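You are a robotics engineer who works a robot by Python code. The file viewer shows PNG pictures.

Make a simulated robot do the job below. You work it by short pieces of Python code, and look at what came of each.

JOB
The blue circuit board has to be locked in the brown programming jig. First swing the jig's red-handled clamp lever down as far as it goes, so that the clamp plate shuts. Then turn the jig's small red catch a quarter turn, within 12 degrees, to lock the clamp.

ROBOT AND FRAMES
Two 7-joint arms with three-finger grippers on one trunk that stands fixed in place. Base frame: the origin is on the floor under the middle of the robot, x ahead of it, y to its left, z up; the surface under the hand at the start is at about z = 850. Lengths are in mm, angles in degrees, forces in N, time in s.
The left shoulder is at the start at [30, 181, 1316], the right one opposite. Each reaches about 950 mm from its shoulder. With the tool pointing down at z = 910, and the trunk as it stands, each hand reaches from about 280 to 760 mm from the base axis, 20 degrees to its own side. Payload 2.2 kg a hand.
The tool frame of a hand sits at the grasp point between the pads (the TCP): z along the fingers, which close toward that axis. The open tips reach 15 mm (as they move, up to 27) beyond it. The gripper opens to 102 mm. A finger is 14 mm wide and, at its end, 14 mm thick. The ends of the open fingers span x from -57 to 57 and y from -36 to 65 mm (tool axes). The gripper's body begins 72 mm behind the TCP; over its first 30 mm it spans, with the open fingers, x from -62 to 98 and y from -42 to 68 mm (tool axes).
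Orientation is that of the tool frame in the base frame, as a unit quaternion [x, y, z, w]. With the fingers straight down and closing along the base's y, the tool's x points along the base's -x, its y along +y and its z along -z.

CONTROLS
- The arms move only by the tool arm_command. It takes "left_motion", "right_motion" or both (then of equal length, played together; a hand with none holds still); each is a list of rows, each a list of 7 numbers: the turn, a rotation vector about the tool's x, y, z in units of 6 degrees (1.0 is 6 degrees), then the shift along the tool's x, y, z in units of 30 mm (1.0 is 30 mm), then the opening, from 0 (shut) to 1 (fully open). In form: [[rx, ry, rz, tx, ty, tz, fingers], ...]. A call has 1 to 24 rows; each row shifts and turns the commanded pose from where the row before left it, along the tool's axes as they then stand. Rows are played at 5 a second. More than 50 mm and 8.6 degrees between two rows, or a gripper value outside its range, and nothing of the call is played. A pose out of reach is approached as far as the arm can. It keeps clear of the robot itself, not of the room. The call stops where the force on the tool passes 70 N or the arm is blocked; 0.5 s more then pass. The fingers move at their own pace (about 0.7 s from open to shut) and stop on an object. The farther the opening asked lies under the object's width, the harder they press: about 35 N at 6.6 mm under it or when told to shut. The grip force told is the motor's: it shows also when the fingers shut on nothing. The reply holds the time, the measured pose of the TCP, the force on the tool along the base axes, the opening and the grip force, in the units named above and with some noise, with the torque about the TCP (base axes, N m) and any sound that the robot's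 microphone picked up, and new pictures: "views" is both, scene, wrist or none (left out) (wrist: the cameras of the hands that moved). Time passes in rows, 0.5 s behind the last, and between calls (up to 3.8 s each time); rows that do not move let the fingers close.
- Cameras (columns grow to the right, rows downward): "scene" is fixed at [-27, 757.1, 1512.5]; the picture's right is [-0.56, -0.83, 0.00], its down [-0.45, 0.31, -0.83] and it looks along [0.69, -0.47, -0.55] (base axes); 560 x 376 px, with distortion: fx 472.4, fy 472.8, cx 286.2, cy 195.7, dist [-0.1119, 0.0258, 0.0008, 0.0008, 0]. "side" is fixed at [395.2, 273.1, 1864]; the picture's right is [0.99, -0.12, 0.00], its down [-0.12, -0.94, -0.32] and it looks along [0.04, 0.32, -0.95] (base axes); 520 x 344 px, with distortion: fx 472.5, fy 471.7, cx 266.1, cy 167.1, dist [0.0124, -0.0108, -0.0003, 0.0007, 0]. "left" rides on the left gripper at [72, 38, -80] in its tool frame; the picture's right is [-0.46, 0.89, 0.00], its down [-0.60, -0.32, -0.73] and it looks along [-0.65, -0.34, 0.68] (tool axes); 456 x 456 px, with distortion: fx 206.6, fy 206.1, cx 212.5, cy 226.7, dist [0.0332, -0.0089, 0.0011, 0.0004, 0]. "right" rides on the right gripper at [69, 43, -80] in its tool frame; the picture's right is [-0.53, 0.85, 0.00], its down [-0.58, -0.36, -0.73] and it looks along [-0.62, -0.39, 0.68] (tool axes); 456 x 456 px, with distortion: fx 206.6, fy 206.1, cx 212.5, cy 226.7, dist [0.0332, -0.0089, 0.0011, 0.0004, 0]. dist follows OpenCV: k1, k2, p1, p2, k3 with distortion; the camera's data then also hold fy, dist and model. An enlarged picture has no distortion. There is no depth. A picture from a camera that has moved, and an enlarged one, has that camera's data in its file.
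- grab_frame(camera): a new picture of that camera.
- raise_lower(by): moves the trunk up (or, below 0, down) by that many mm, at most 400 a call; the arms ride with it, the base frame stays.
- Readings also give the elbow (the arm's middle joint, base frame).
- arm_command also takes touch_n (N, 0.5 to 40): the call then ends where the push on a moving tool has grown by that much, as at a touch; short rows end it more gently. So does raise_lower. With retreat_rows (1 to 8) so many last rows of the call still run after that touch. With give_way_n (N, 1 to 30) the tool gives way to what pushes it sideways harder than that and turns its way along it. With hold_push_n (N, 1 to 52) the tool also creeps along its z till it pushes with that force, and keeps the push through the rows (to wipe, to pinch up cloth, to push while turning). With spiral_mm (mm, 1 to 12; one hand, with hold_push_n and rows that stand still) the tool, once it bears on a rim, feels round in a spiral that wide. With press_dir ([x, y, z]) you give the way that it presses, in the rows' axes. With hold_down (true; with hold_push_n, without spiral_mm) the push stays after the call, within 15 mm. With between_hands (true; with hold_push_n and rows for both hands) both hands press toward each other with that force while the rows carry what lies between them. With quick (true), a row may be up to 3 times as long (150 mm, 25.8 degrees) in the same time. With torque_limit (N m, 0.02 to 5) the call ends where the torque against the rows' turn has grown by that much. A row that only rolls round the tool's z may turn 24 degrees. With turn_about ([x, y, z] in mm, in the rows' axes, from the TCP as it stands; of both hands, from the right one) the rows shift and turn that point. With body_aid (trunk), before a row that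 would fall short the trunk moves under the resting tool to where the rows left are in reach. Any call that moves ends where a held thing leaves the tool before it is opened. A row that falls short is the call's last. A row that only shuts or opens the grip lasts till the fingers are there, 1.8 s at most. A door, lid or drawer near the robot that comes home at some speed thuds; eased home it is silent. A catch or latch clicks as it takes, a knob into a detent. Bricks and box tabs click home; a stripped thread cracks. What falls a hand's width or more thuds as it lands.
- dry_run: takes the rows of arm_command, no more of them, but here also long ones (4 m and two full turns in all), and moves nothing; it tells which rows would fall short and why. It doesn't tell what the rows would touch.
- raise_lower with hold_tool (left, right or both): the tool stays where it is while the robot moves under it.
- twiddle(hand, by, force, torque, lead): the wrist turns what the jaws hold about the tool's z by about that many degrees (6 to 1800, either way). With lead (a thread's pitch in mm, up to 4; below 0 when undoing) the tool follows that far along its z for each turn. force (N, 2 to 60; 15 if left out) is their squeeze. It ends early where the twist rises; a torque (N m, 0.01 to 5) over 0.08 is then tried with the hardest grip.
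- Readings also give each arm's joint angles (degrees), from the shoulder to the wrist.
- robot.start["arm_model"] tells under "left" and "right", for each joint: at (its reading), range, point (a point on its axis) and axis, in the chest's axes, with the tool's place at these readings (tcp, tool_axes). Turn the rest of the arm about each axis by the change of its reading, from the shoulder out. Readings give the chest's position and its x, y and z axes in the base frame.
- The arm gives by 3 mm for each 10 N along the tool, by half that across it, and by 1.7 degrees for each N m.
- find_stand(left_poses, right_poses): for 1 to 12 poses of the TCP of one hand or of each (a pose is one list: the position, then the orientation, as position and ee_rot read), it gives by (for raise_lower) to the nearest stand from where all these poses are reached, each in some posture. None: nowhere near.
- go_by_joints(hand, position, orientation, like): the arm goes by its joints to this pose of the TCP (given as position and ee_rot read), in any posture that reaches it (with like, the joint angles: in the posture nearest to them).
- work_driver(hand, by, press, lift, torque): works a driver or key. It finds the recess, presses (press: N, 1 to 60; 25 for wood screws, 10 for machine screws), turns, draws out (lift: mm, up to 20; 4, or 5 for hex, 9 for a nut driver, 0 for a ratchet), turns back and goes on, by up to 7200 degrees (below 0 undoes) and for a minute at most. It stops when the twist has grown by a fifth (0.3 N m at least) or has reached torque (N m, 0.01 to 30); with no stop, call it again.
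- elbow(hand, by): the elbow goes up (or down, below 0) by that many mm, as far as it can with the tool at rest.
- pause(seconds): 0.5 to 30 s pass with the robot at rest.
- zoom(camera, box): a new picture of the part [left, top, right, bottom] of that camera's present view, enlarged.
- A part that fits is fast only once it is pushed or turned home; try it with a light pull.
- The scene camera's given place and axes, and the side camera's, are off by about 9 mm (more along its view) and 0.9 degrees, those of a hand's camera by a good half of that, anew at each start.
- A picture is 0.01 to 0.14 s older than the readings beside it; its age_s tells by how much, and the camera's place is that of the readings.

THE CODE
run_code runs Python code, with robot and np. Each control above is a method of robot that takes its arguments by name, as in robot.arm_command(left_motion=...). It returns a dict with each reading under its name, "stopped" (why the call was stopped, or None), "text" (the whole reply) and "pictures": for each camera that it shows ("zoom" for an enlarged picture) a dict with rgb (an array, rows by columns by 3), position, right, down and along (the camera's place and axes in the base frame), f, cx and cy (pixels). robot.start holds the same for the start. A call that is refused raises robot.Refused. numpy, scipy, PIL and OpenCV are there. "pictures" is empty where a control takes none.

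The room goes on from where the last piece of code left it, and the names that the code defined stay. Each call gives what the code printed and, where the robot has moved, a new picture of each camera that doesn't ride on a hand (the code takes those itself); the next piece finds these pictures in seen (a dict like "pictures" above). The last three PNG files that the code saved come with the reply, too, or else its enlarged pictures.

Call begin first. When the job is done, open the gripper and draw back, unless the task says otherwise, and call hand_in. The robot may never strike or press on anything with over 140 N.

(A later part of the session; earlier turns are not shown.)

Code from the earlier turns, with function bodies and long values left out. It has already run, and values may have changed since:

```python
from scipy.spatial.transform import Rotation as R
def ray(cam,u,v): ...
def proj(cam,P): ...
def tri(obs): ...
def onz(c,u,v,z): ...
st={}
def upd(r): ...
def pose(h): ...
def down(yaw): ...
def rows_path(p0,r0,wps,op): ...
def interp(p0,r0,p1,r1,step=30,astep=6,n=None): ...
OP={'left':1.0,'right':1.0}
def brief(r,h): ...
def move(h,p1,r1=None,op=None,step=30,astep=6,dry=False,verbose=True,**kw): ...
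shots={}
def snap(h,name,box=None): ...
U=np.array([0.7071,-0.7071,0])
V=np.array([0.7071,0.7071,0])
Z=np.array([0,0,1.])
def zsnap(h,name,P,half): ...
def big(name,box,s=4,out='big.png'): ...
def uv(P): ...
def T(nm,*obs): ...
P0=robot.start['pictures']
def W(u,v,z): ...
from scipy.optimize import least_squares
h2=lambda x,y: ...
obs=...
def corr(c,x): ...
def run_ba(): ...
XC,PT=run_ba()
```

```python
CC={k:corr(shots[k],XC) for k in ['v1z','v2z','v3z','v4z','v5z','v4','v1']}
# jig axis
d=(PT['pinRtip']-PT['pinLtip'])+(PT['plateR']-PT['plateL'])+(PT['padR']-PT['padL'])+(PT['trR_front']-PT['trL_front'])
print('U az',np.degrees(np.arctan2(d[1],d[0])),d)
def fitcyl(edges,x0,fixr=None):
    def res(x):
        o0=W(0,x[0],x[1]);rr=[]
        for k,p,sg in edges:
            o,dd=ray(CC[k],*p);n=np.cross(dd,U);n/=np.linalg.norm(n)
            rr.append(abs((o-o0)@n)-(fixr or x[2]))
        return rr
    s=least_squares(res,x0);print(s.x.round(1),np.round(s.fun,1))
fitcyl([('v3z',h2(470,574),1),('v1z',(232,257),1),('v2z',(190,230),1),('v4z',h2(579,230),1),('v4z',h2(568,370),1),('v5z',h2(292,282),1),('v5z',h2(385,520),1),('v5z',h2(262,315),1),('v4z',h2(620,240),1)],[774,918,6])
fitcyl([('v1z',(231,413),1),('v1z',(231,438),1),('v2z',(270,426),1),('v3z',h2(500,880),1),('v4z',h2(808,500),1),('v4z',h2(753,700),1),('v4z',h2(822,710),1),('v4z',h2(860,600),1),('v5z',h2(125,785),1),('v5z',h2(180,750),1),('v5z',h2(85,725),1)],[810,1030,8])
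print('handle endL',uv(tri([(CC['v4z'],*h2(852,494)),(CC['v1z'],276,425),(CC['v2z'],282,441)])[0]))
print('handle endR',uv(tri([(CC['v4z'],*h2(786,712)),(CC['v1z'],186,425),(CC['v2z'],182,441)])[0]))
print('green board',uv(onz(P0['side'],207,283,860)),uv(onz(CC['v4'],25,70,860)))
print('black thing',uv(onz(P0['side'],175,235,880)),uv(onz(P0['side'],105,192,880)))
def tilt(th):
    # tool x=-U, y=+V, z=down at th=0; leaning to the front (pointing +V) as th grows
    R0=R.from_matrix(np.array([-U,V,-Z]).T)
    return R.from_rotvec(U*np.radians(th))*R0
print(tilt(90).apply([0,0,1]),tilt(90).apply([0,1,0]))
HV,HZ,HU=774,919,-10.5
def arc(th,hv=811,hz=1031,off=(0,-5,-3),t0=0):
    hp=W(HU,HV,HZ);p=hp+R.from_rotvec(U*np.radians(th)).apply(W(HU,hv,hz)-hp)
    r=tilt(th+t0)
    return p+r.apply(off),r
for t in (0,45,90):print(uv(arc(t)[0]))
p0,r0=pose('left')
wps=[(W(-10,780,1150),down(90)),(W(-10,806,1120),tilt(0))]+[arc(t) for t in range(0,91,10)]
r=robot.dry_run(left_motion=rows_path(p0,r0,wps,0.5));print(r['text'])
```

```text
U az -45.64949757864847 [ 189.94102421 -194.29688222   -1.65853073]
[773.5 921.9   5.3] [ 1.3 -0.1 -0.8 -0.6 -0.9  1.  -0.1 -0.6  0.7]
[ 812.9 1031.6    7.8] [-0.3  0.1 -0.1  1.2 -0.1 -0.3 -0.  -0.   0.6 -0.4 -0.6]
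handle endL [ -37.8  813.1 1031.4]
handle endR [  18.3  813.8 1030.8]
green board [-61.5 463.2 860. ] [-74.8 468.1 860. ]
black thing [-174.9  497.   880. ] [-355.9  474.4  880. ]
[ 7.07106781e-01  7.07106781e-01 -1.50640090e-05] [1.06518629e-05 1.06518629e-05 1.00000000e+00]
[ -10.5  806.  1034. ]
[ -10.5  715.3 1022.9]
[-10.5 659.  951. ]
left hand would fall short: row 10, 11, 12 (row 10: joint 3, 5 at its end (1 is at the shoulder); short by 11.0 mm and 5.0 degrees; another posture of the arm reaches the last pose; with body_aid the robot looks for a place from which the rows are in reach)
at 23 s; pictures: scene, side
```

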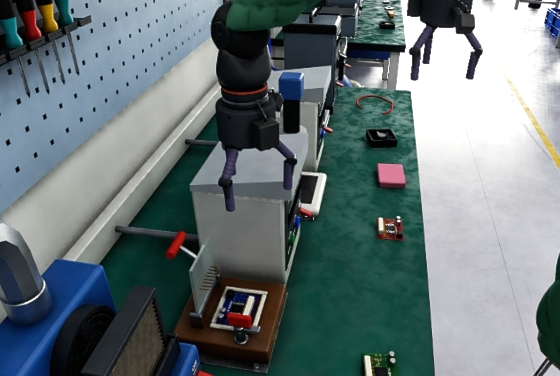

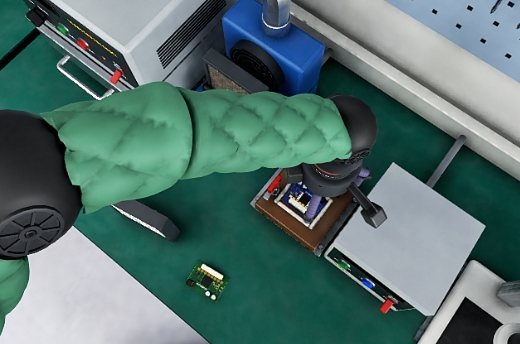

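```python
AM=robot.start['arm_model']
def fk(h,q,chest=None):
    m=AM[h];Rm=np.eye(3);t=np.zeros(3);pts=[]
    for i in range(7):
        p=np.array(m['point'][i]);a=np.array(m['axis'][i]);a=a/np.linalg.norm(a)
        pts.append(Rm@p+t)
        Ri=R.from_rotvec(a*np.radians(q[i]-m['at'][i])).as_matrix()
        t=Rm@(p-Ri@p)+t;Rm=Rm@Ri
    cp=np.array(st['chest position']) if chest is None else chest
    Rc=np.array(st['chest axes']).T
    return cp+Rc@(Rm@np.array(m['tcp'])+t),R.from_matrix(Rc@Rm@np.array(m['tool_axes']).T),[cp+Rc@p for p in pts]
p,r,_=fk('left',st['left_joint angles']);print(p,pose('left')[0],(r.inv()*pose('left')[1]).as_rotvec(degrees=True))
def ik(h,p,r,q0,dz=0,w=0.02):
    rg=np.array(AM[h]['range']);ch=np.array(st['chest position'])+[0,0,dz]
    def res(q):
        pp,rr,_=fk(h,q,ch);return np.r_[pp-p,(r.inv()*rr).as_rotvec(degrees=True)*3,(q-q0)*w]
    s=least_squares(res,np.clip(q0,rg[:,0]+2.1,rg[:,1]-2.1),bounds=(rg[:,0]+2,rg[:,1]-2))
    return s.x,np.linalg.norm(s.fun[:6])
HV,HZ=773.5,922
for dz in (0,-150,-300):
    q=np.array(st['left_joint angles']);q[6]=10
    print('dz',dz)
    for t in range(0,91,15):
        q,e=ik('left',*arc(t,813,1031.5),q,dz);print(t,q.round(0),round(e,1),uv(fk('left',q,np.array(st['chest position'])+[0,0,dz])[2][3]))
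```

```text
[ 500.32282886  470.82860687 1144.67973188] [ 502.6  472.9 1142.4] [-0.12885226 -0.10327842  0.00071961]
dz 0
0 [ 36.  54.   0.  58. -19.  57. -72.] 0.0 [ -93.1  509.8 1421.6]
15 [ 35.  36.  13.  78. -37.  30. -54.] 0.0 [-111.5  475.7 1487.7]
30 [ 35.   9.  58.  65. -75.  19. -16.] 0.1 [-116.5  410.8 1480.2]
45 [  35.  -10.   93.   51. -125.   21.   31.] 0.1 [-115.8  342.7 1440.4]
60 [  37.   -5.   93.   60. -160.   44.   65.] 0.0 [-113.6  353.6 1422.6]
75 [  35.    9.   93.   56. -162.   68.   69.] 16.2 [ -92.3  373.3 1372.2]
90 [  35.   29.   93.   41. -162.   87.   73.] 31.5 [ -68.5  378.1 1297.3]
dz -150
0 [ 32.  45.  -3.  57. -18.  71. -73.] 0.0 [ -97.7  481.  1342.9]
15 [ 31.  26.   6.  81. -29.  45. -61.] 0.0 [-123.2  427.2 1412.8]
30 [ 30.   9.  23.  91. -58.  26. -32.] 0.0 [-137.5  381.1 1437.9]
45 [  29.  -19.   67.   78. -100.   23.    8.] 0.0 [-141.   315.9 1401.6]
60 [  30.  -35.   93.   72. -139.   31.   45.] 0.0 [-138.5  272.3 1356.3]
75 [  32.  -25.   93.   78. -162.   57.   66.] 0.8 [-128.6  303.5 1334.3]
90 [  31.   -6.   93.   71. -162.   82.   70.] 19.0 [-100.2  348.1 1282.2]
dz -300
0 [ 28.  46.  -9.  40. -18.  93. -76.] 0.1 [ -83.2  472.3 1208.9]
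15 [ 26.  22.   0.  72. -24.  64. -66.] 0.0 [-126.3  393.  1298.9]
30 [ 24.   6.   8.  91. -40.  42. -50.] 0.0 [-153.3  332.  1334.2]
45 [ 22. -11.  27.  99. -74.  29. -17.] 0.0 [-169.1  285.5 1336.3]
60 [  22.  -30.   57.   95. -116.   31.   23.] 0.0 [-172.4  246.4 1303. ]
75 [  24.  -38.   73.   96. -147.   46.   52.] 0.0 [-164.4  239.9 1271.1]
90 [  27.  -41.   93.   87. -162.   64.   64.] 2.7 [-145.9  248.2 1218.3]
at 23 s; pictures: none, as the robot has not moved
```

```python
move('left',W(-10,720,1160),down(60),astep=8)
move('left',W(-10,760,1160),down(-45.6),op=0.5,astep=8)
print(st['left_joint angles'])
snap('left','v6')
snap('right','r1')
snap('scene','s1',[180,90,340,260])
```

```text
left pos [ 502.6  515.5 1159. ] x [-0.504 -0.864  0.001] z [ 0.001 -0.002 -1.   ] F [-0.3, 0.2, -0.4] T [0.03, 0.01, -0.02] open 100.2 gf 0.1 stopped None t 25.7
left pos [ 529.9  544.9 1160.4] x [-0.704  0.711  0.003] z [-0.001  0.003 -1.   ] F [-0.6, 0.6, -0.5] T [0.0, 0.02, -0.04] open 49.4 gf 0.0 stopped None t 29.2
[32.2, 34.5, 1.8, 73.9, -19.7, 60.0, -69.0]
at 29 s; pictures: scene, side, v6.png, r1.png, s1.png
```

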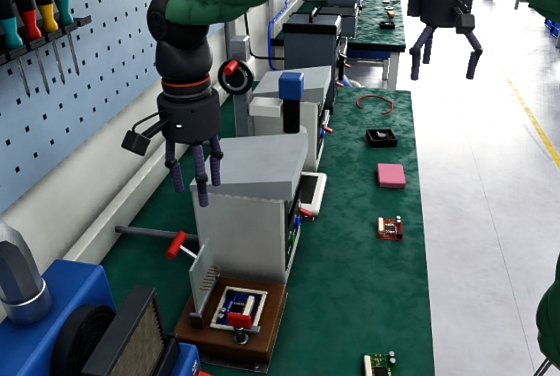

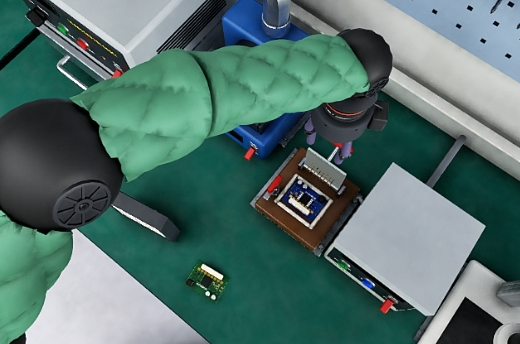

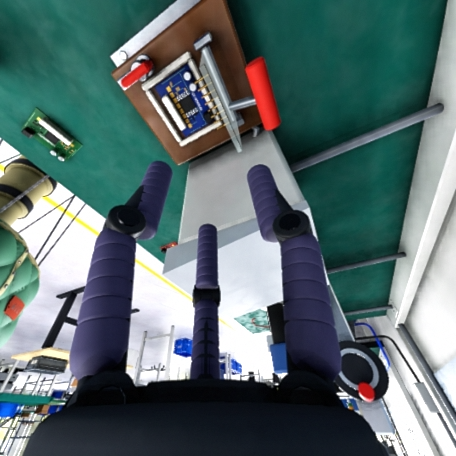

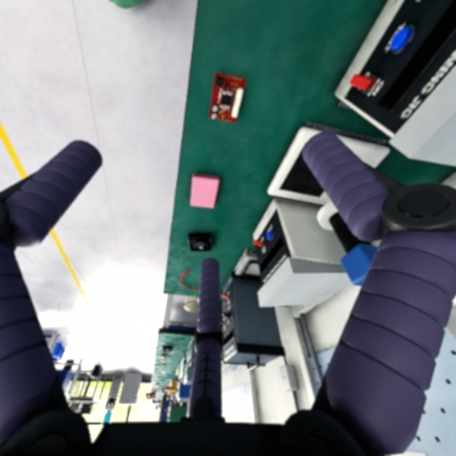

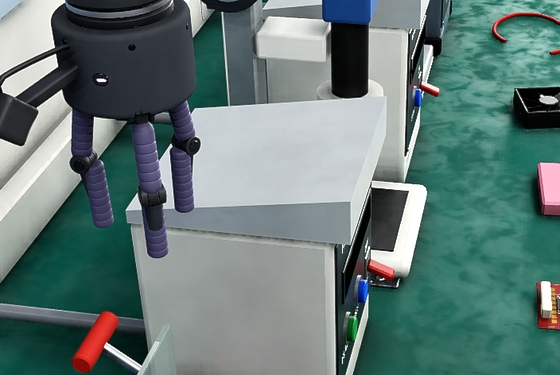

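```python
c=shots['v6'];p,r=c['tool'];cc=corr(c,XC)
for zt in (10,15,20):
    print(zt,[proj(cc,p+r.apply([31.7*np.cos(a),31.7*np.sin(a),zt])).round(1) for a in np.radians([90,210,330])],[proj(c,p+r.apply([31.7*np.cos(a),31.7*np.sin(a),zt])).round(1) for a in np.radians([90,210,330])])
print('handle',proj(cc,W(-37.8,813,1031.4)),proj(cc,W(18.3,813.8,1031)))
big('v6',(120,30,320,280),4,'v6b.png')
r=upd(robot.raise_lower(by=-250,hold_tool='left'));print(r['text'])
```

```text
10 [array([258.9, 189.4]), array([207.5, 241.9]), array([157.9, 186.8])] [array([266.6, 188.9]), array([212.1, 242.6]), array([163.9, 185.5])]
15 [array([257.6, 183.9]), array([207.6, 236.5]), array([159.5, 181.3])] [array([265. , 183.5]), array([212.1, 237.2]), array([165.4, 180.1])]
20 [array([256.3, 178.7]), array([207.7, 231.3]), array([161. , 176.2])] [array([263.4, 178.3]), array([212.1, 232. ]), array([166.7, 175. ])]
handle [251.28416317  63.1284866 ] [272.09273322 126.37200729]
clock: 33.3
left_position: [530.7, 545.1, 1161.6]
left_ee_rot: [0.386, 0.923, 0.003, 0.0]
left_wrist_force: [0.2, -0.2, 0.3]
left_torque: [0.01, -0.02, -0.02]
left_opening: 49.4
left_gripper_force: 0.0
left_joint angles: [24.6, 35.4, -12.0, 52.5, -18.4, 94.7, -73.1]
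left_elbow: [228.1, 373.6, 1325.1]
right_position: [487.2, 92.0, 1008.6]
right_ee_rot: [0.0, 1.0, -0.001, -0.001]
right_wrist_force: [-0.5, 0.5, -0.4]
right_torque: [-0.03, 0.03, 0.03]
right_opening: 99.7
right_gripper_force: 0.0
right_joint angles: [-34.6, 32.8, 12.7, 84.4, -18.5, 63.0, 44.9]
right_elbow: [243.5, -131.8, 1364.6]
trunk travel left (down, up): [-150.0, 390.0]
chest position: [2.9, 1.9, 1065.6]
chest axes: [[1.0, 0.0, -0.0033], [0.0, 1.0, -0.002], [0.0033, 0.002, 1.0]]
at 33 s; pictures: scene, side, v6b.png
```

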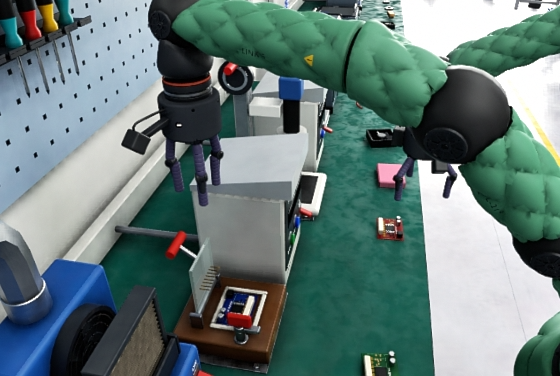

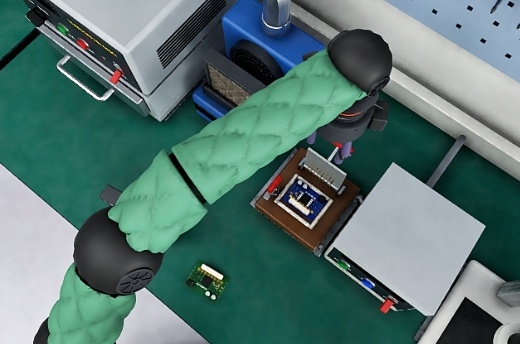

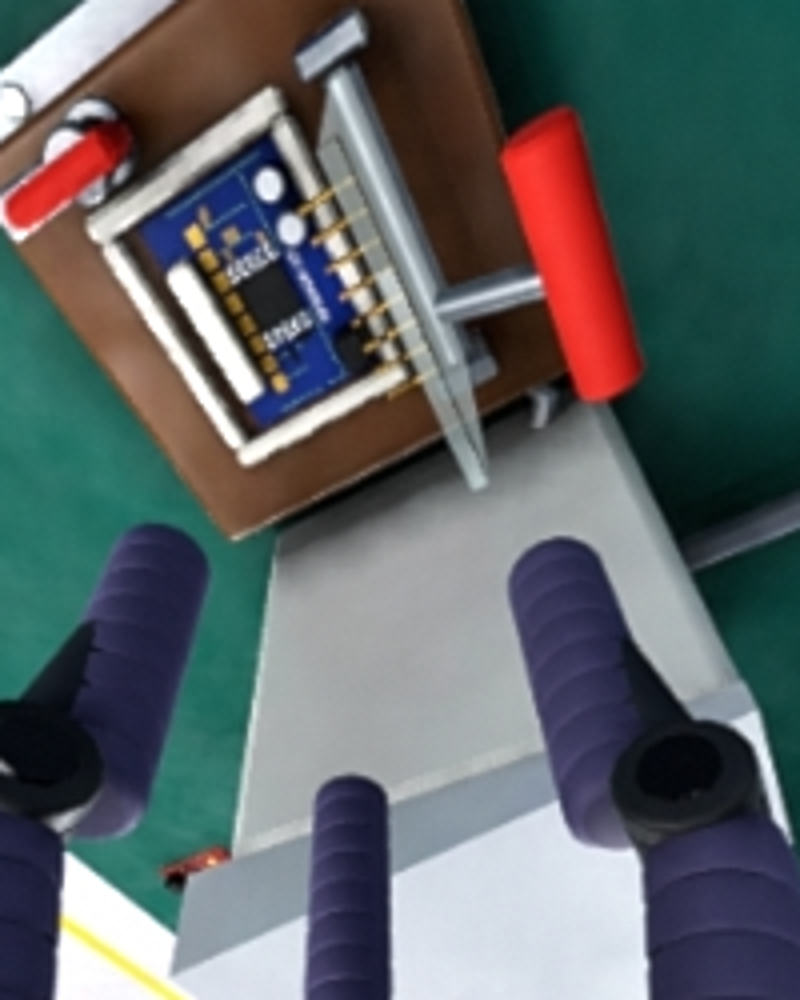

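```python
az=np.radians(-45.5)
Uj=np.array([np.cos(az),np.sin(az),0]);Vj=np.array([-np.sin(az),np.cos(az),0])
def tilt(th):
    R0=R.from_matrix(np.array([-Uj,Vj,-Z]).T)
    return R.from_rotvec(Uj*np.radians(th))*R0
HP=W(-10,773.5,922);H0=W(-10,813,1031)
def arc(th,tt,off=(0,-5,-8)):
    p=HP+R.from_rotvec(Uj*np.radians(th)).apply(H0-HP)
    r=tilt(tt)
    return p+r.apply(off),r
p,r=arc(0,-10,(0,-5,-55))
move('left',p,r,op=0.44)
upd(robot.pause(seconds=0.5))
p0,r0=pose('left')
wps=[arc(t,-10+t*85/90) for t in range(0,96,5)]
print(robot.dry_run(left_motion=rows_path(p0,r0,wps,0.5))['text'])
c=snap('left','v7');cc=corr(c,XC)
print('handle',proj(cc,W(-37.8,813,1031.4)),proj(cc,W(18.3,813.8,1031)))
big('v7',(120,70,320,280),4,'v7b.png')
snap('scene','s2',[100,130,260,300])
```

```text
left pos [ 551.5  568.2 1117.2] x [-0.701  0.713 -0.002] z [-0.068 -0.069 -0.995] F [-1.1, 0.3, -0.1] T [0.01, 0.01, 0.0] open 42.2 gf 0.1 stopped None t 34.6
left hand would fall short: row 1 (row 1: the arm is stretched; short by 39.0 mm and 2.0 degrees; another posture of the arm reaches the last pose; with body_aid the robot looks for a place from which the rows are in reach)
handle [224.20472251  97.69874995] [253.56276968 161.53858073]
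at 35 s; pictures: scene, side, v7.png, v7b.png, s2.png
```

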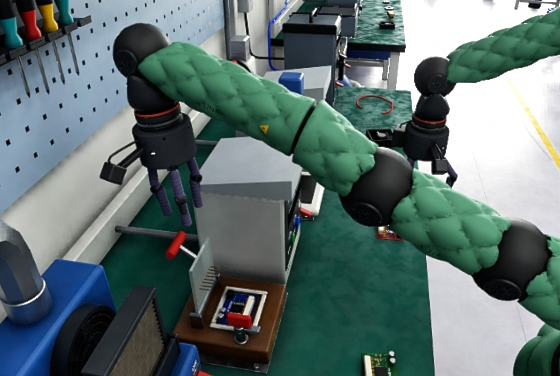

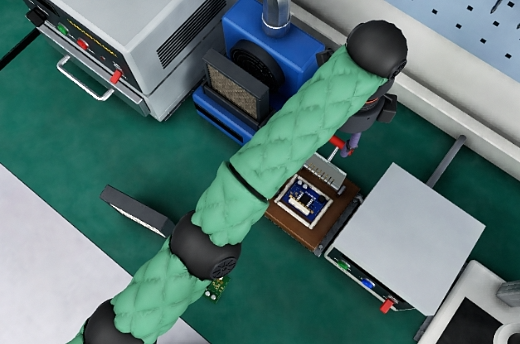

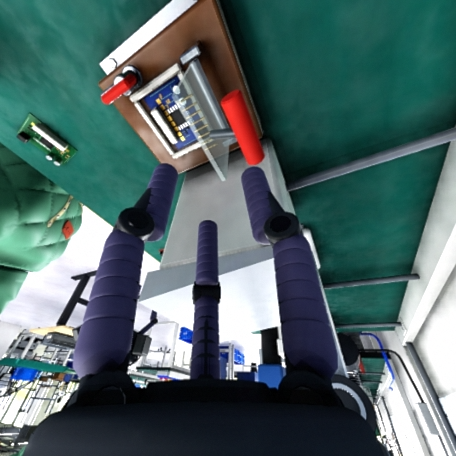

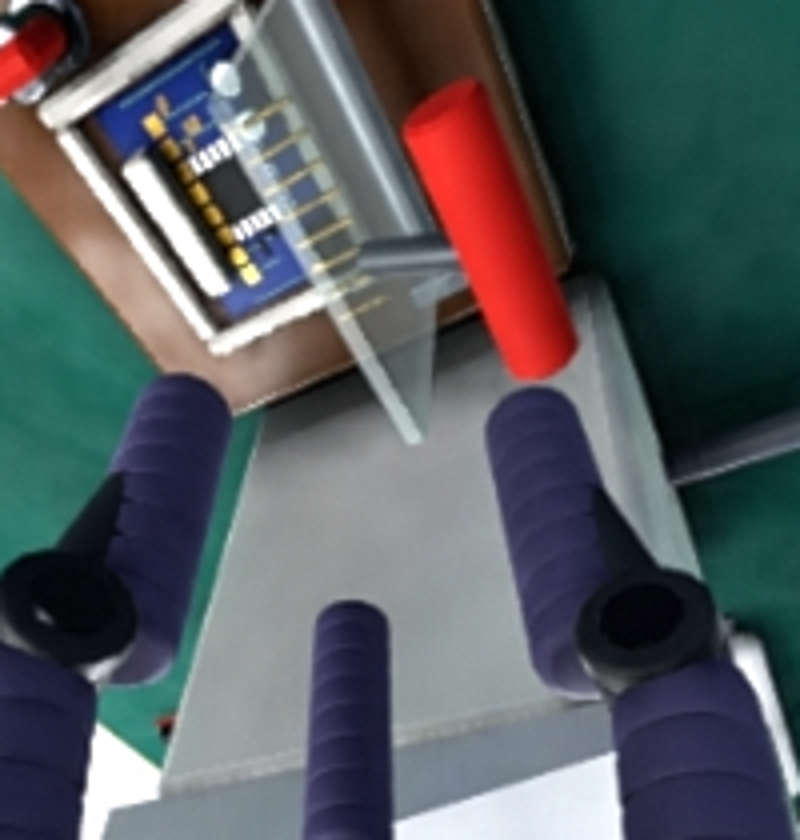

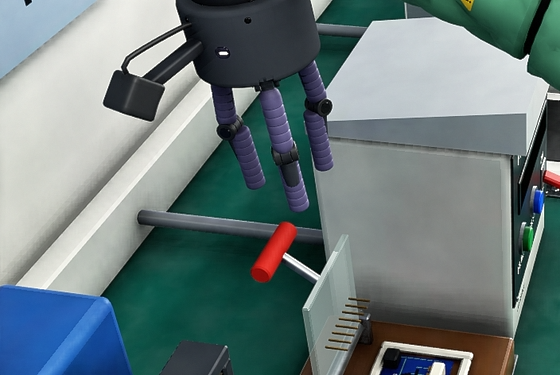

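```python
print(st['left_joint angles'],st['chest position'])
r=move('left',W(-10,770,1150),tilt(0));print(W(-10,770,1150));print(r['text'])
for dz in (50,100,150):
    q=np.array(st['left_joint angles'])
    print('dz',dz)
    for t in range(0,91,15):
        q,e=ik('left',*arc(t,-3+t*75/90),q,dz);print(t,q.round(0),round(e,1),uv(fk('left',q,np.array(st['chest position'])+[0,0,dz])[2][3]))
```

```text
[27.6, 58.9, -13.3, 14.8, -17.7, 114.4, -80.5] [2.9, 2.7, 1063.9]
left pos [ 536.4  552.9 1149.9] x [-0.699  0.715 -0.   ] z [-0.004 -0.005 -1.   ] F [-0.3, -1.5, -0.1] T [0.04, 0.01, 0.01] open 42.2 gf 0.1 stopped None t 37.0
[ 537.396  551.538 1150.   ]
clock: 37.0
left_position: [536.4, 552.9, 1149.9]
left_ee_rot: [0.388, 0.922, -0.003, -0.001]
left_wrist_force: [-0.3, -1.5, -0.1]
left_torque: [0.04, 0.01, 0.01]
left_opening: 42.2
left_gripper_force: 0.1
left_joint angles: [25.4, 35.8, -7.2, 46.8, -18.0, 95.7, -74.2]
left_elbow: [241.8, 379.2, 1312.9]
right_position: [486.5, 91.1, 1007.3]
right_ee_rot: [0.0, 1.0, -0.001, -0.001]
right_wrist_force: [-0.1, 0.5, -0.2]
right_torque: [0.02, -0.03, -0.01]
right_opening: 99.7
right_gripper_force: 0.1
right_joint angles: [-34.7, 32.8, 12.8, 84.4, -18.5, 63.0, 45.0]
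right_elbow: [247.6, -132.1, 1363.1]
left joints allow a turn about the tool's z of: [90.0, -240.0]
trunk travel left (down, up): [-150.0, 390.0]
chest position: [4.6, 1.6, 1066.5]
chest axes: [[1.0, 0.0, -0.0032], [0.0, 1.0, -0.002], [0.0032, 0.002, 1.0]]
dz 50
0 [ 31.  45.  -2.  47. -17.  83. -75.] 0.0 [ -89.6  483.  1293.5]
15 [ 30.  25.   7.  71. -23.  58. -68.] 0.0 [-119.3  424.8 1370. ]
30 [ 28.  11.  15.  88. -36.  39. -54.] 0.0 [-138.9  375.2 1406.8]
45 [ 27.  -5.  35.  92. -65.  26. -25.] 0.0 [-150.1  331.3 1410.9]
60 [ 27. -29.  70.  83. -99.  24.   7.] 0.0 [-152.4  276.2 1370. ]
75 [  28.  -43.   93.   79. -134.   30.   39.] 0.0 [-148.7  241.5 1326. ]
90 [  31.  -34.   93.   84. -159.   51.   63.] 0.0 [-138.2  274.6 1310.1]
dz 100
0 [ 33.  46.   1.  50. -17.  76. -75.] 0.0 [ -91.7  488.5 1330.9]
15 [ 31.  27.  10.  72. -24.  53. -66.] 0.0 [-117.5  436.9 1403.6]
30 [ 30.  13.  20.  87. -40.  34. -50.] 0.0 [-134.   392.1 1438.1]
45 [ 29.  -7.  48.  85. -72.  23. -19.] 0.0 [-141.7  343.  1430.9]
60 [  29.  -32.   86.   72. -104.   22.   11.] 0.0 [-141.5  278.2 1379.5]
75 [  31.  -34.   93.   77. -145.   35.   51.] 0.0 [-138.4  273.8 1360.6]
90 [  33.  -22.   93.   79. -162.   58.   67.] 2.4 [-125.9  310.8 1333.1]
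dz 150
0 [ 34.  48.   3.  51. -17.  71. -75.] 0.0 [ -91.7  496.  1362. ]
15 [ 33.  29.  13.  72. -25.  47. -65.] 0.0 [-114.7  450.5 1432.9]
30 [ 32.  15.  25.  85. -45.  29. -45.] 0.0 [-128.5  409.5 1464.2]
45 [ 31.  -9.  61.  76. -78.  21. -14.] 0.0 [-133.2  350.9 1444.5]
60 [  32.  -29.   93.   65. -115.   22.   22.] 0.0 [-132.3  291.5 1399. ]
75 [  33.  -24.   93.   74. -154.   40.   59.] 0.0 [-128.7  306.3 1386.9]
90 [  34.  -11.   93.   73. -162.   63.   68.] 8.1 [-112.6  340.9 1348.5]
at 37 s; pictures: scene, side
```

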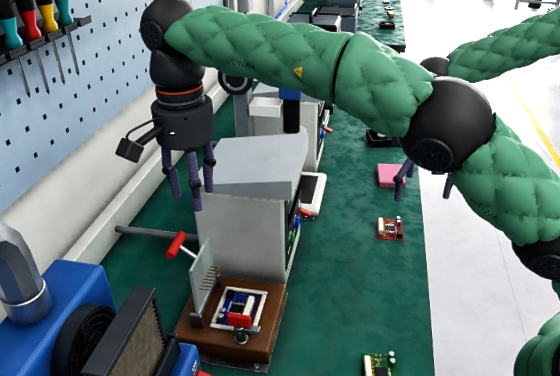

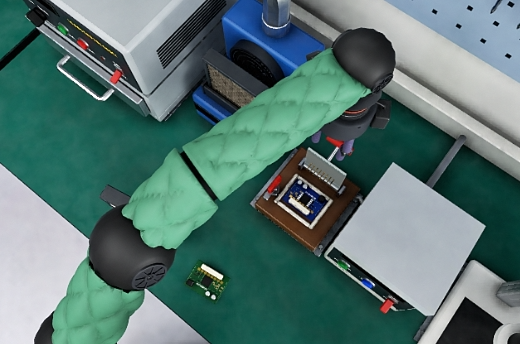

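```python
r=upd(robot.raise_lower(by=50,hold_tool='left'));brief(r,'left')
p,r=arc(0,-3,(0,-5,-50))
move('left',p,r,op=0.44,step=20)
upd(robot.pause(seconds=0.5));print(p,pose('left')[0])
p0,r0=pose('left')
wps=[arc(t,-3+t*73/90) for t in range(0,96,5)]
print(robot.dry_run(left_motion=rows_path(p0,r0,wps,0.5))['text'])
c=snap('left','v8');cc=corr(c,XC)
print('handle',proj(cc,W(-37.8,813,1031.4)),proj(cc,W(18.3,813.8,1031)))
big('v8',(120,70,320,280),4,'v8b.png')
snap('scene','s2',[100,130,260,300])
```

```text
left pos [ 536.1  552.3 1149.1] x [-0.699  0.715 -0.   ] z [-0.004 -0.005 -1.   ] F [0.3, -0.6, 1.1] T [-0.01, 0.0, 0.01] open 42.2 gf 0.0 stopped None t 38.8
left pos [ 564.3  581.9 1080.5] x [-0.705  0.709 -0.002] z [-0.035 -0.037 -0.999] F [1.1, 0.3, -0.2] T [-0.02, 0.07, -0.03] open 42.2 gf 0.0 stopped None t 40.3
[ 566.10636739  580.27769437 1081.19315652] [ 564.4  582.  1080.4]
every row is in reach
handle [196.61650217 137.02716792] [234.1998127  197.26464303]
at 41 s; pictures: scene, side, v8.png, v8b.png, s2.png
```

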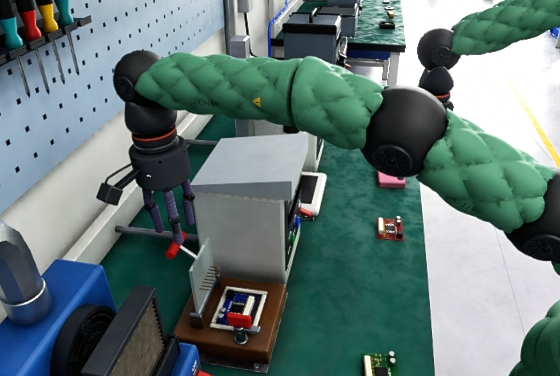

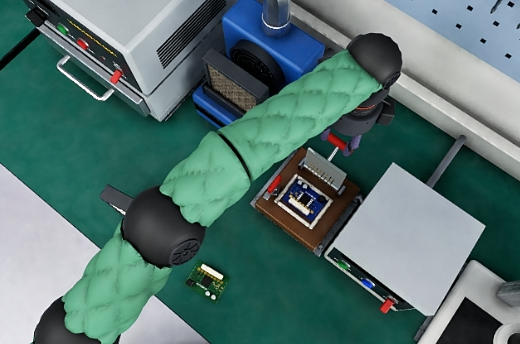

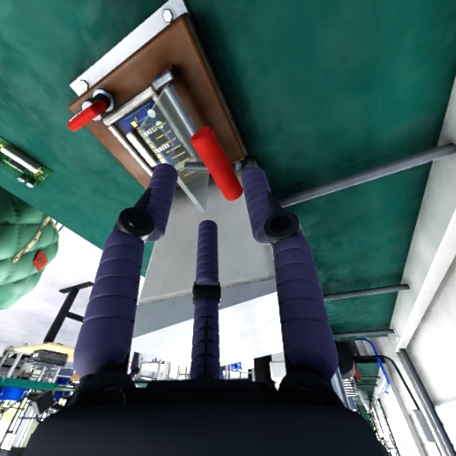

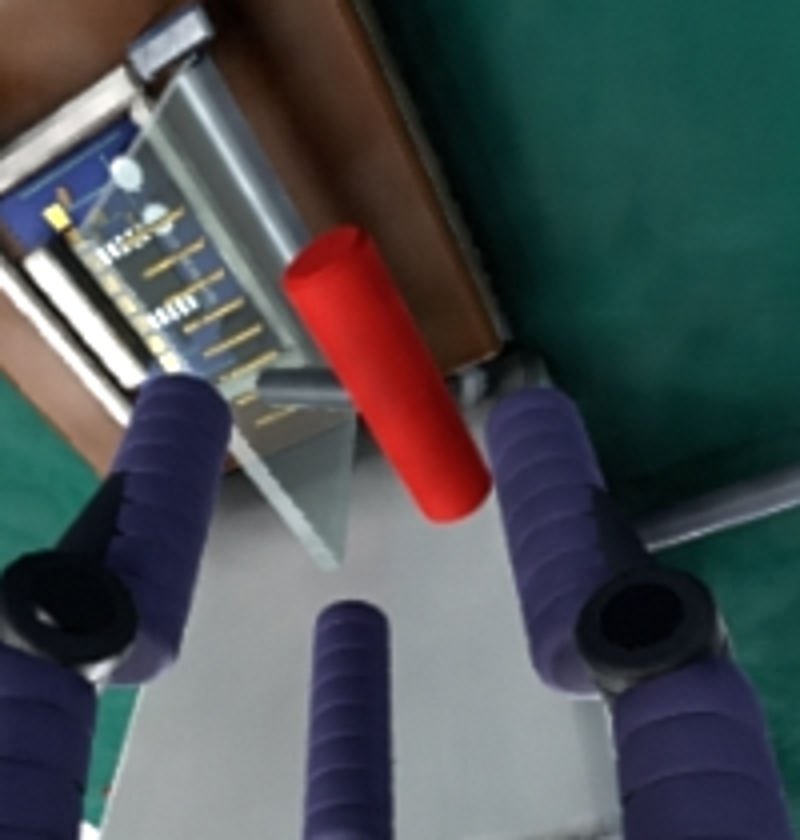

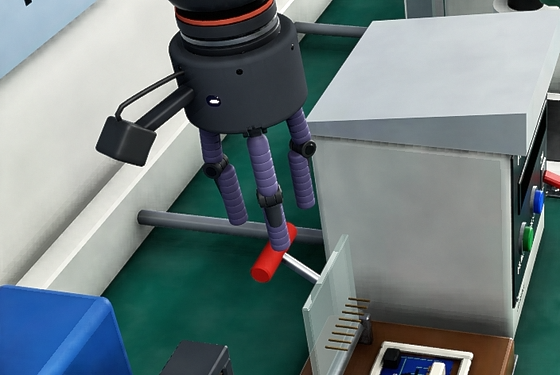

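```python
def b4(x,y,ox,oy):return((x-1.5)/4+ox,(y-1.5)/4+oy)
obs['hL']={'v4z':h2(852,494),'v1z':(276,425),'v2z':(282,441),'v6':b4(538,133,120,30),'v7':b4(443,107,120,70),'v8':b4(325,256,120,70)}
obs['hR']={'v4z':h2(786,712),'v1z':(186,425),'v2z':(182,441),'v6':b4(610,380,120,30),'v7':b4(543,355,120,70),'v8':b4(453,497,120,70)}
obs['cap2'].update({'v6':b4(269,184,120,30),'v7':b4(226,78,120,70),'v8':b4(126,173,120,70)})
obs['cap1'].update({'v6':b4(291,228,120,30)})
obs['padL'].update({'v6':b4(195,236,120,30),'v7':b4(154,123,120,70),'v8':b4(58,216,120,70)})
obs['padR'].update({'v6':b4(280,382,120,30),'v7':b4(249,273,120,70)})
obs['plateR'].update({'v6':b4(479,487,120,30),'v7':b4(415,440,120,70),'v8':b4(332,566,120,70)})
obs['postL'].update({'v6':b4(333,46,120,30),'v8':b4(170,46,120,70)})
FT={'v6':(31.7,[b4(556,585,120,30),b4(351,812,120,30),b4(163,570,120,30)]),'v8':(28.1,[b4(533,434,120,70),b4(352,638,120,70),b4(184,421,120,70)])}
def run_ba2():
    names=list(obs);keys=sorted(set(k for n in names for k in obs[n]))
    P0=np.array([tri([(shots[k],*p) for k,p in obs[n].items()])[0] for n in names])
    nk=len(keys)
    def cams(x):
        cs={}
        for i,k in enumerate(keys):
            c=corr(shots[k],x[:6]);e=x[8+6*i:14+6*i]
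            cs[k]=corr(c,e)
        return cs
    def res(x):
        cs=cams(x);P=x[8+6*nk:].reshape(-1,3);r=[]
        for i,n in enumerate(names):
            for k,p in obs[n].items(): r+=list((proj(cs[k],P[i])-p)/0.7)
        for k,(rho,pp) in FT.items():
            p,rr=shots[k]['tool'];c=corr(shots[k],x[:6])
            for a,q in zip(np.radians([90,210,330]),pp):
                r+=list((proj(c,p+rr.apply([(rho+x[7])*np.cos(a),(rho+x[7])*np.sin(a),20+x[6]]))-q)/1.5)
        e=x[8:8+6*nk].reshape(-1,6)
        return np.r_[r,x[:3]/3,x[3:6]/0.4,x[6]/2,x[7]/1,(e[:,:3]/0.8).ravel(),(e[:,3:]/0.15).ravel()]
    s=least_squares(res,np.r_[np.zeros(8+6*nk),P0.ravel()],loss='soft_l1')
    print('cam',s.x[:8].round(2),'rms',np.sqrt(np.mean(s.fun**2)))
    cov=np.linalg.inv(s.jac.T@s.jac);print('sd',np.sqrt(np.diag(cov))[:8].round(2),np.sqrt(np.diag(cov))[-3:].round(2))
    for i,k in enumerate(keys):print(k,s.x[8+6*i:14+6*i].round(2))
    P=s.x[8+6*nk:].reshape(-1,3)
    for n,p in zip(names,P):print(n,uv(p))
    return s.x[:6],dict(zip(names,P)),cams(s.x)
XC,PT,CC=run_ba2()
fitcyl([('v3z',h2(470,574),1),('v1z',(232,257),1),('v2z',(190,230),1),('v4z',h2(579,230),1),('v4z',h2(568,370),1),('v5z',h2(292,282),1),('v5z',h2(385,520),1),('v5z',h2(262,315),1),('v4z',h2(620,240),1),('v6',b4(362,75,120,30),1),('v6',b4(430,255,120,30),1),('v8',b4(215,62,120,70),1),('v8',b4(305,235,120,70),1)],[774,918,6])
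p,r=pose('left');print('handle in tool',r.inv().apply(PT['hL']-p),r.inv().apply(PT['hR']-p))
```

```text
cam [ 3.3   0.14 -0.35 -0.01 -0.19  0.42  0.35  0.69] rms 0.631006650874737
sd [0.68 1.32 1.76 0.14 0.22 0.23 1.74 0.55] [0.84 0.85 1.97]
v1z [-0.28  0.26  0.32  0.01 -0.12  0.03]
v2z [-0.28 -0.25 -0.05 -0.    0.   -0.09]
v3z [-0.14  0.53  0.65 -0.09 -0.03  0.07]
v4z [-0.25 -0.29 -0.31  0.04 -0.01  0.06]
v5z [ 0.08 -0.66 -0.05  0.06 -0.    0.09]
v6 [-0.35  0.04  0.13 -0.05 -0.02 -0.07]
v7 [-1.16 -0.02 -0.33  0.01 -0.06 -0.05]
v8 [ 0.26  0.14 -0.45  0.02  0.04 -0.  ]
cap1 [-26.4 739.5 905.1]
cap2 [-40.2 739.7 905. ]
padR [ 17.3 705.7 893.5]
padL [-38.6 706.3 893.6]
boardFR [ 28.6 689.1 894.4]
boardFL [-50.8 690.2 893.7]
trR_back [ 27.5 738.8 893.5]
trR_front [ 26.7 699.2 893.5]
trL_front [-48.1 699.8 894.3]
trL_back [-47.9 739.5 893.5]
pinRtip [ 17.7 752.9 962.1]
pinRbase [ 18.1 770.7 961.9]
pinLtip [-38.  753.5 962.1]
pinLbase [-37.9 771.4 961.8]
postL [-60.2 775.9 920.9]
postR [ 40.9 773.6 923. ]
knob [-75.1 694.1 949.1]
plateR [  33.9  773.8 1013.9]
plateL [ -54.1  774.6 1014.6]
catchbase [-75.6 694.8 891.3]
hL [ -36.7  814.4 1026.9]
hR [  18.5  814.  1026.9]
[774.4 916.1   5.5] [ 0.5 -0.1 -1.8 -0.5 -0.8  1.5  0.8 -1.3  0.4  0.8 -0.9  1.7 -0.4]
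handle in tool [24.34407901  6.32642778 53.2621954 ] [-30.83371107   6.13135907  53.33769001]
at 41 s; pictures: none, as the robot has not moved
```

```python
HP=W(-9.5,774.4,916.5);H0=W(-9.5,814.2,1027)
p,r=arc(0,-3,(0,-5,-40))
move('left',p,r,step=10)
p,r=arc(0,-3,(0,-5,-8))
move('left',p,r,step=5,touch_n=5);print(p)
c=snap('left','v9')
big('v9',(120,110,320,300),4,'v9b.png')
snap('scene','s2',[130,180,240,290])
```

```text
left pos [ 567.5  577.7 1068. ] x [-0.7    0.714 -0.001] z [-0.038 -0.038 -0.999] F [0.2, 0.8, 0.3] T [0.02, 0.01, -0.03] open 42.2 gf 0.0 stopped None t 41.9
left pos [ 566.   580.4 1036.1] x [-0.7    0.714  0.002] z [-0.039 -0.036 -0.999] F [-0.4, -0.7, 0.2] T [0.0, 0.01, 0.01] open 42.2 gf 0.0 stopped None t 43.7
[ 565.74063433  579.23198859 1035.25071606]
at 44 s; pictures: scene, side, v9.png, v9b.png, s2.png
```

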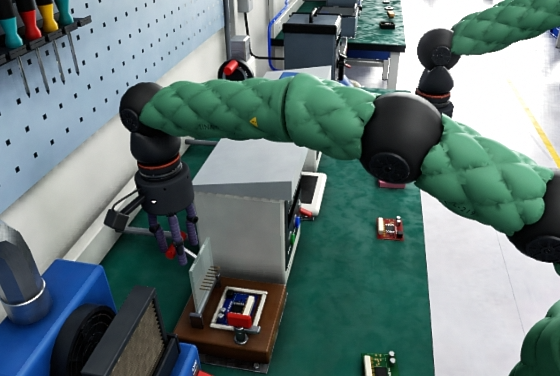

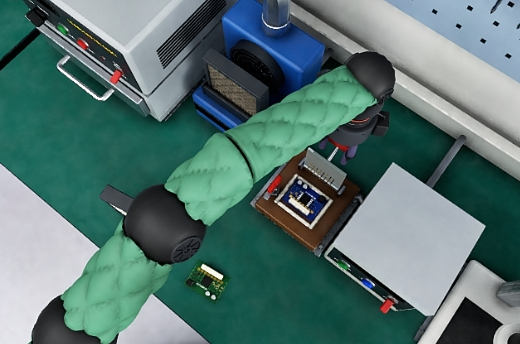

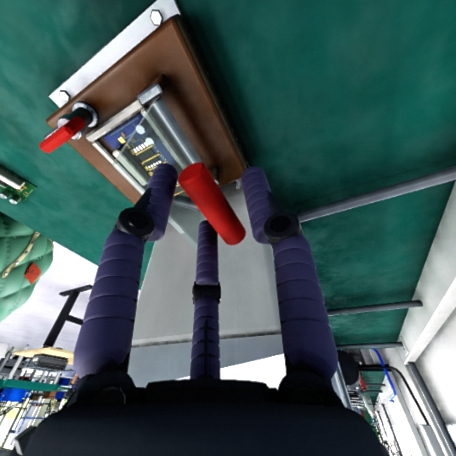

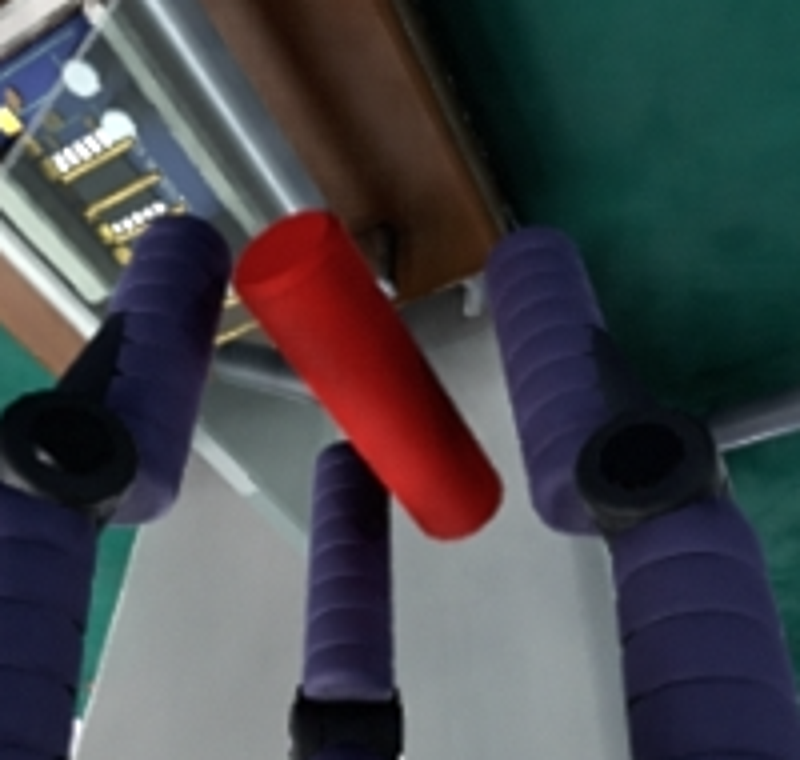

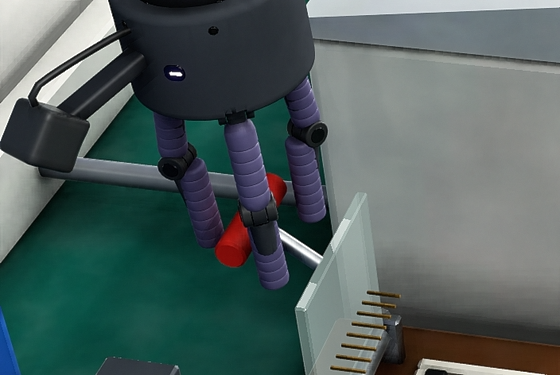

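```python
def grip(h,op,n=3,**kw):
    OP[h]=op
    r=upd(robot.arm_command(**{h+'_motion':[[0,0,0,0,0,0,op]]*n},**kw));brief(r,h);print(r.get(h+'_mean force'));return r
r=grip('left',0.30)
r=grip('left',0.21)
c=snap('left','v9')
big('v9',(120,110,320,300),4,'v9b.png')
snap('scene','s2',[130,180,240,290])
```

```text
left pos [ 566.3  580.2 1035.9] x [-0.702  0.712 -0.001] z [-0.038 -0.038 -0.999] F [-0.6, -0.5, 0.2] T [-0.03, -0.02, -0.02] open 28.4 gf 0.0 stopped None t 44.9
[-0.03, -0.22, 0.08]
left pos [ 565.5  580.3 1035.8] x [-0.705  0.709  0.004] z [-0.041 -0.035 -0.999] F [-1.5, 0.2, 0.1] T [-0.1, 0.05, 0.03] open 22.5 gf 16.4 stopped None t 46.1
[-0.8, 0.44, -0.17]
at 46 s; pictures: scene, side, v9.png, v9b.png, s2.png
```

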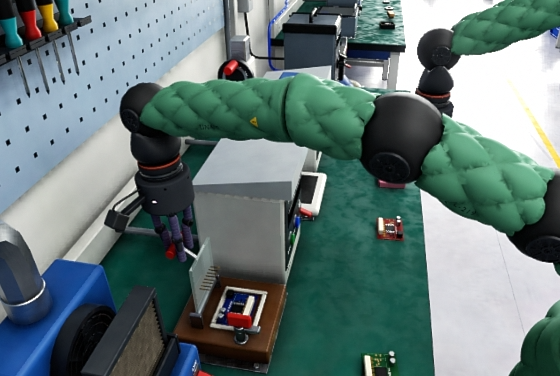

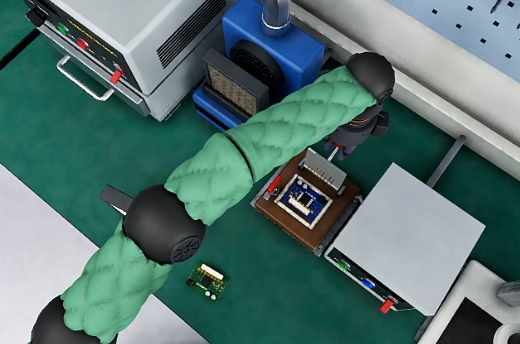

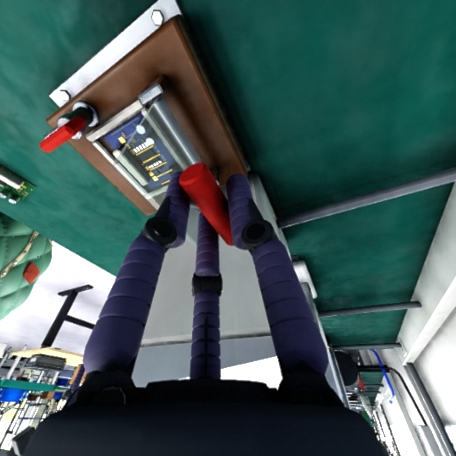

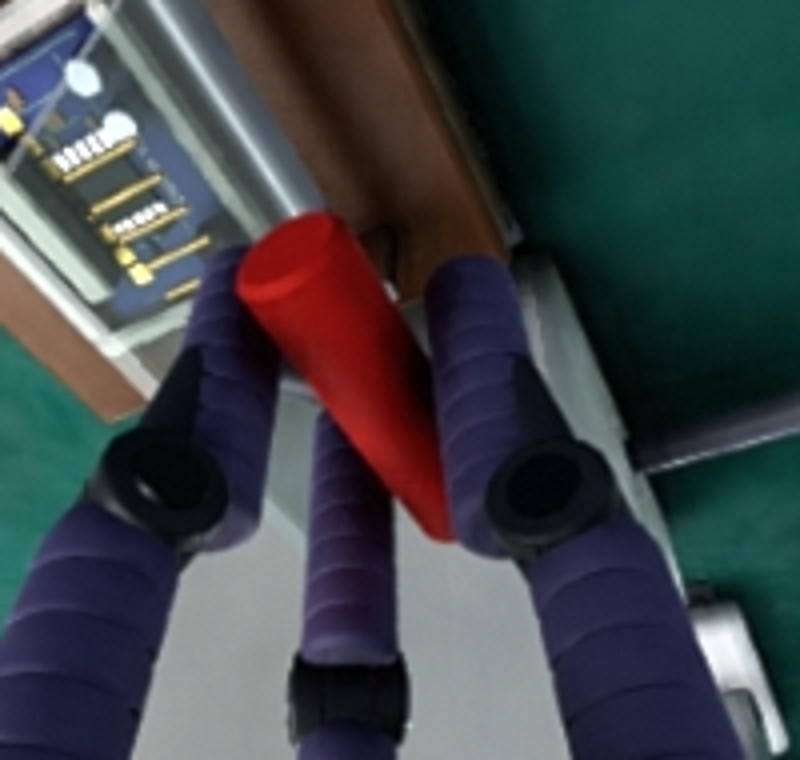

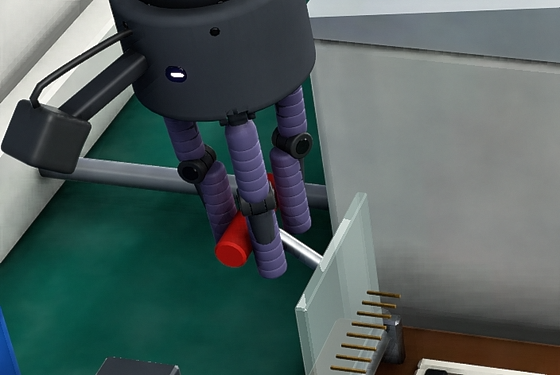

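```python
TT=lambda t:-3+t*73/90
def swing(t0,t1,dt=2.5,**kw):
    n=max(1,int(round(abs(t1-t0)/dt)));ts=np.linspace(t0,t1,n+1)
    w=[arc(t,TT(t)) for t in ts]
    rows=rows_path(*w[0],w[1:],OP['left'])
    r=upd(robot.arm_command(left_motion=rows,**kw));rep(r,t1);return r
def rep(r,t1):
    p,rr=pose('left');hc=p+rr.apply([0,5,8]);d=hc-HP
    a0=np.degrees(np.arctan2((H0-HP)[2],(H0-HP)@Vj));a=np.degrees(np.arctan2(d[2],d@Vj))
    F=np.array(r.get('left_mean force') if r.get('left_mean force') is not None else r['left_wrist_force'])
    er=Vj*np.cos(np.radians(a))+Z*np.sin(np.radians(a));et=np.cross(Uj,er)
    print('aim %.1f ang %.1f rad %.1f u %.1f'%(t1,a-a0,np.hypot(d[2],d@Vj),d@Uj),'Frad %.1f Ftan %.1f Fu %.1f'%(F@er,F@et,F@Uj),'T',r['left_torque'],'open',r['left_opening'],r['left_gripper_force'],'stop',r['stopped'],[l for l in r['text'].split('\n') if 'sound' in l or 'short' in l or 'hear' in l])
for a,b in ((0,5),(5,15),(15,30)):
    r=swing(a,b,touch_n=20)
    if r['stopped']:break
    rep(upd(robot.pause(seconds=0.5)),b)
print(r['text'])
snap('left','v9')
snap('scene','s2',[130,180,310,376])
```

```text
aim 5.0 ang 4.3 rad 117.3 u -1.5 Frad -0.2 Ftan -2.0 Fu -2.4 T [0.04, -0.03, 0.22] open 22.5 16.4 stop None []
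aim 5.0 ang 4.4 rad 117.2 u -1.5 Frad -0.2 Ftan -1.7 Fu -2.7 T [0.03, -0.1, 0.26] open 22.5 16.8 stop None []
aim 15.0 ang 14.6 rad 117.5 u -1.9 Frad -1.0 Ftan -2.1 Fu -3.4 T [0.04, -0.09, 0.24] open 22.5 16.7 stop None []
aim 15.0 ang 14.8 rad 117.4 u -1.8 Frad -0.2 Ftan -1.5 Fu -3.0 T [0.01, -0.14, 0.19] open 22.5 16.1 stop None []
aim 30.0 ang 29.7 rad 117.3 u -0.9 Frad 0.1 Ftan -0.4 Fu -4.1 T [-0.08, -0.17, 0.26] open 22.5 16.1 stop None []
aim 30.0 ang 29.8 rad 117.3 u -0.9 Frad 0.2 Ftan -1.2 Fu -3.4 T [-0.08, -0.17, 0.26] open 22.5 16.1 stop None []
clock: 51.8
left_position: [520.4, 535.4, 1037.6]
left_ee_rot: [0.378, 0.907, 0.173, 0.074]
left_wrist_force: [-2.6, 3.2, 0.2]
left_torque: [-0.08, -0.17, 0.26]
left_opening: 22.5
left_gripper_force: 16.1
left_joint angles: [27.9, 8.1, 20.8, 83.8, -35.2, 40.3, -54.2]
left_elbow: [163.4, 360.9, 1401.4]
right_position: [487.0, 92.2, 1056.3]
right_ee_rot: [0.0, 1.0, -0.001, -0.001]
right_wrist_force: [-0.1, 0.1, 0.4]
right_torque: [-0.02, 0.0, 0.02]
right_opening: 99.7
right_gripper_force: 0.1
right_joint angles: [-34.7, 32.7, 12.8, 83.9, -18.4, 63.5, 44.8]
right_elbow: [245.3, -130.8, 1411.7]
left joints allow a turn about the tool's z of: [120.0, -230.0]
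trunk travel left (down, up): [-200.0, 340.0]
chest position: [3.4, 1.5, 1112.3]
chest axes: [[1.0, 0.0, -0.0026], [0.0, 1.0, -0.0022], [0.0026, 0.0022, 1.0]]
at 52 s; pictures: scene, side, v9.png, s2.png
```

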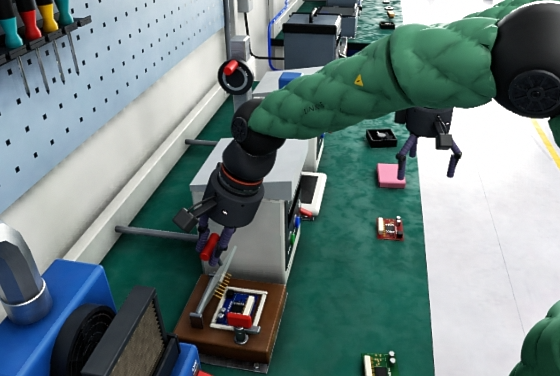

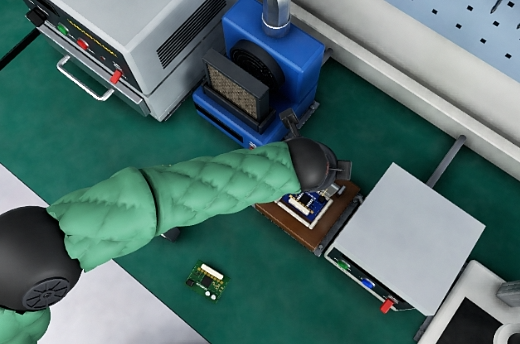

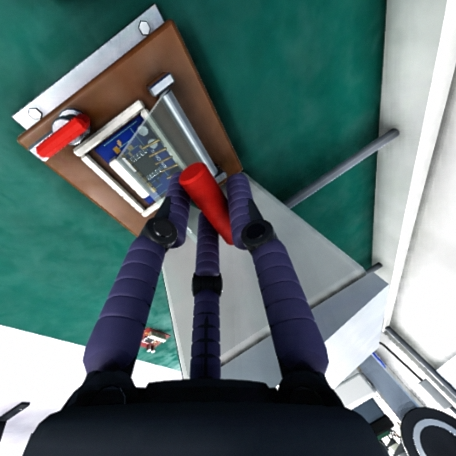

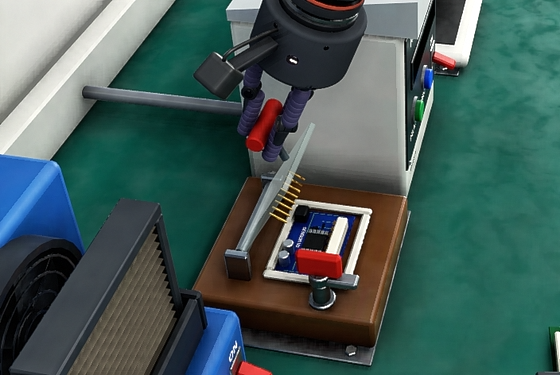

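```python
for a,b in ((30,45),(45,60),(60,75)):
    r=swing(a,b,touch_n=20)
    if r['stopped']:break
    rep(upd(robot.pause(seconds=0.5)),b)
print(st['left_joint angles'],st['left_elbow'])
snap('left','v9')
snap('scene','s2',[170,220,326,376])
```

```text
aim 45.0 ang 43.8 rad 117.8 u -0.3 Frad 2.4 Ftan -1.5 Fu -0.1 T [0.02, -0.16, 0.03] open 22.5 15.9 stop None []
aim 45.0 ang 43.9 rad 117.8 u -0.3 Frad 2.3 Ftan -1.8 Fu -0.3 T [0.05, -0.13, 0.02] open 22.5 16.6 stop None []
aim 60.0 ang 59.9 rad 117.5 u 0.0 Frad 2.9 Ftan -0.6 Fu 0.5 T [0.04, -0.22, 0.18] open 22.5 15.6 stop None []
aim 60.0 ang 59.9 rad 117.6 u 0.0 Frad 3.0 Ftan -1.5 Fu 0.3 T [-0.01, -0.3, 0.14] open 22.5 15.5 stop None []
aim 75.0 ang 74.2 rad 117.3 u 0.2 Frad 2.2 Ftan -1.7 Fu -0.6 T [0.12, -0.17, -0.04] open 22.5 15.7 stop None []
aim 75.0 ang 74.2 rad 117.3 u 0.2 Frad 1.5 Ftan -1.1 Fu -0.2 T [0.09, -0.14, 0.02] open 22.5 16.0 stop None []
[27.7, -41.6, 90.0, 80.7, -131.5, 29.8, 38.0] [69.0, 279.9, 1332.6]
at 60 s; pictures: scene, side, v9.png, s2.png
```

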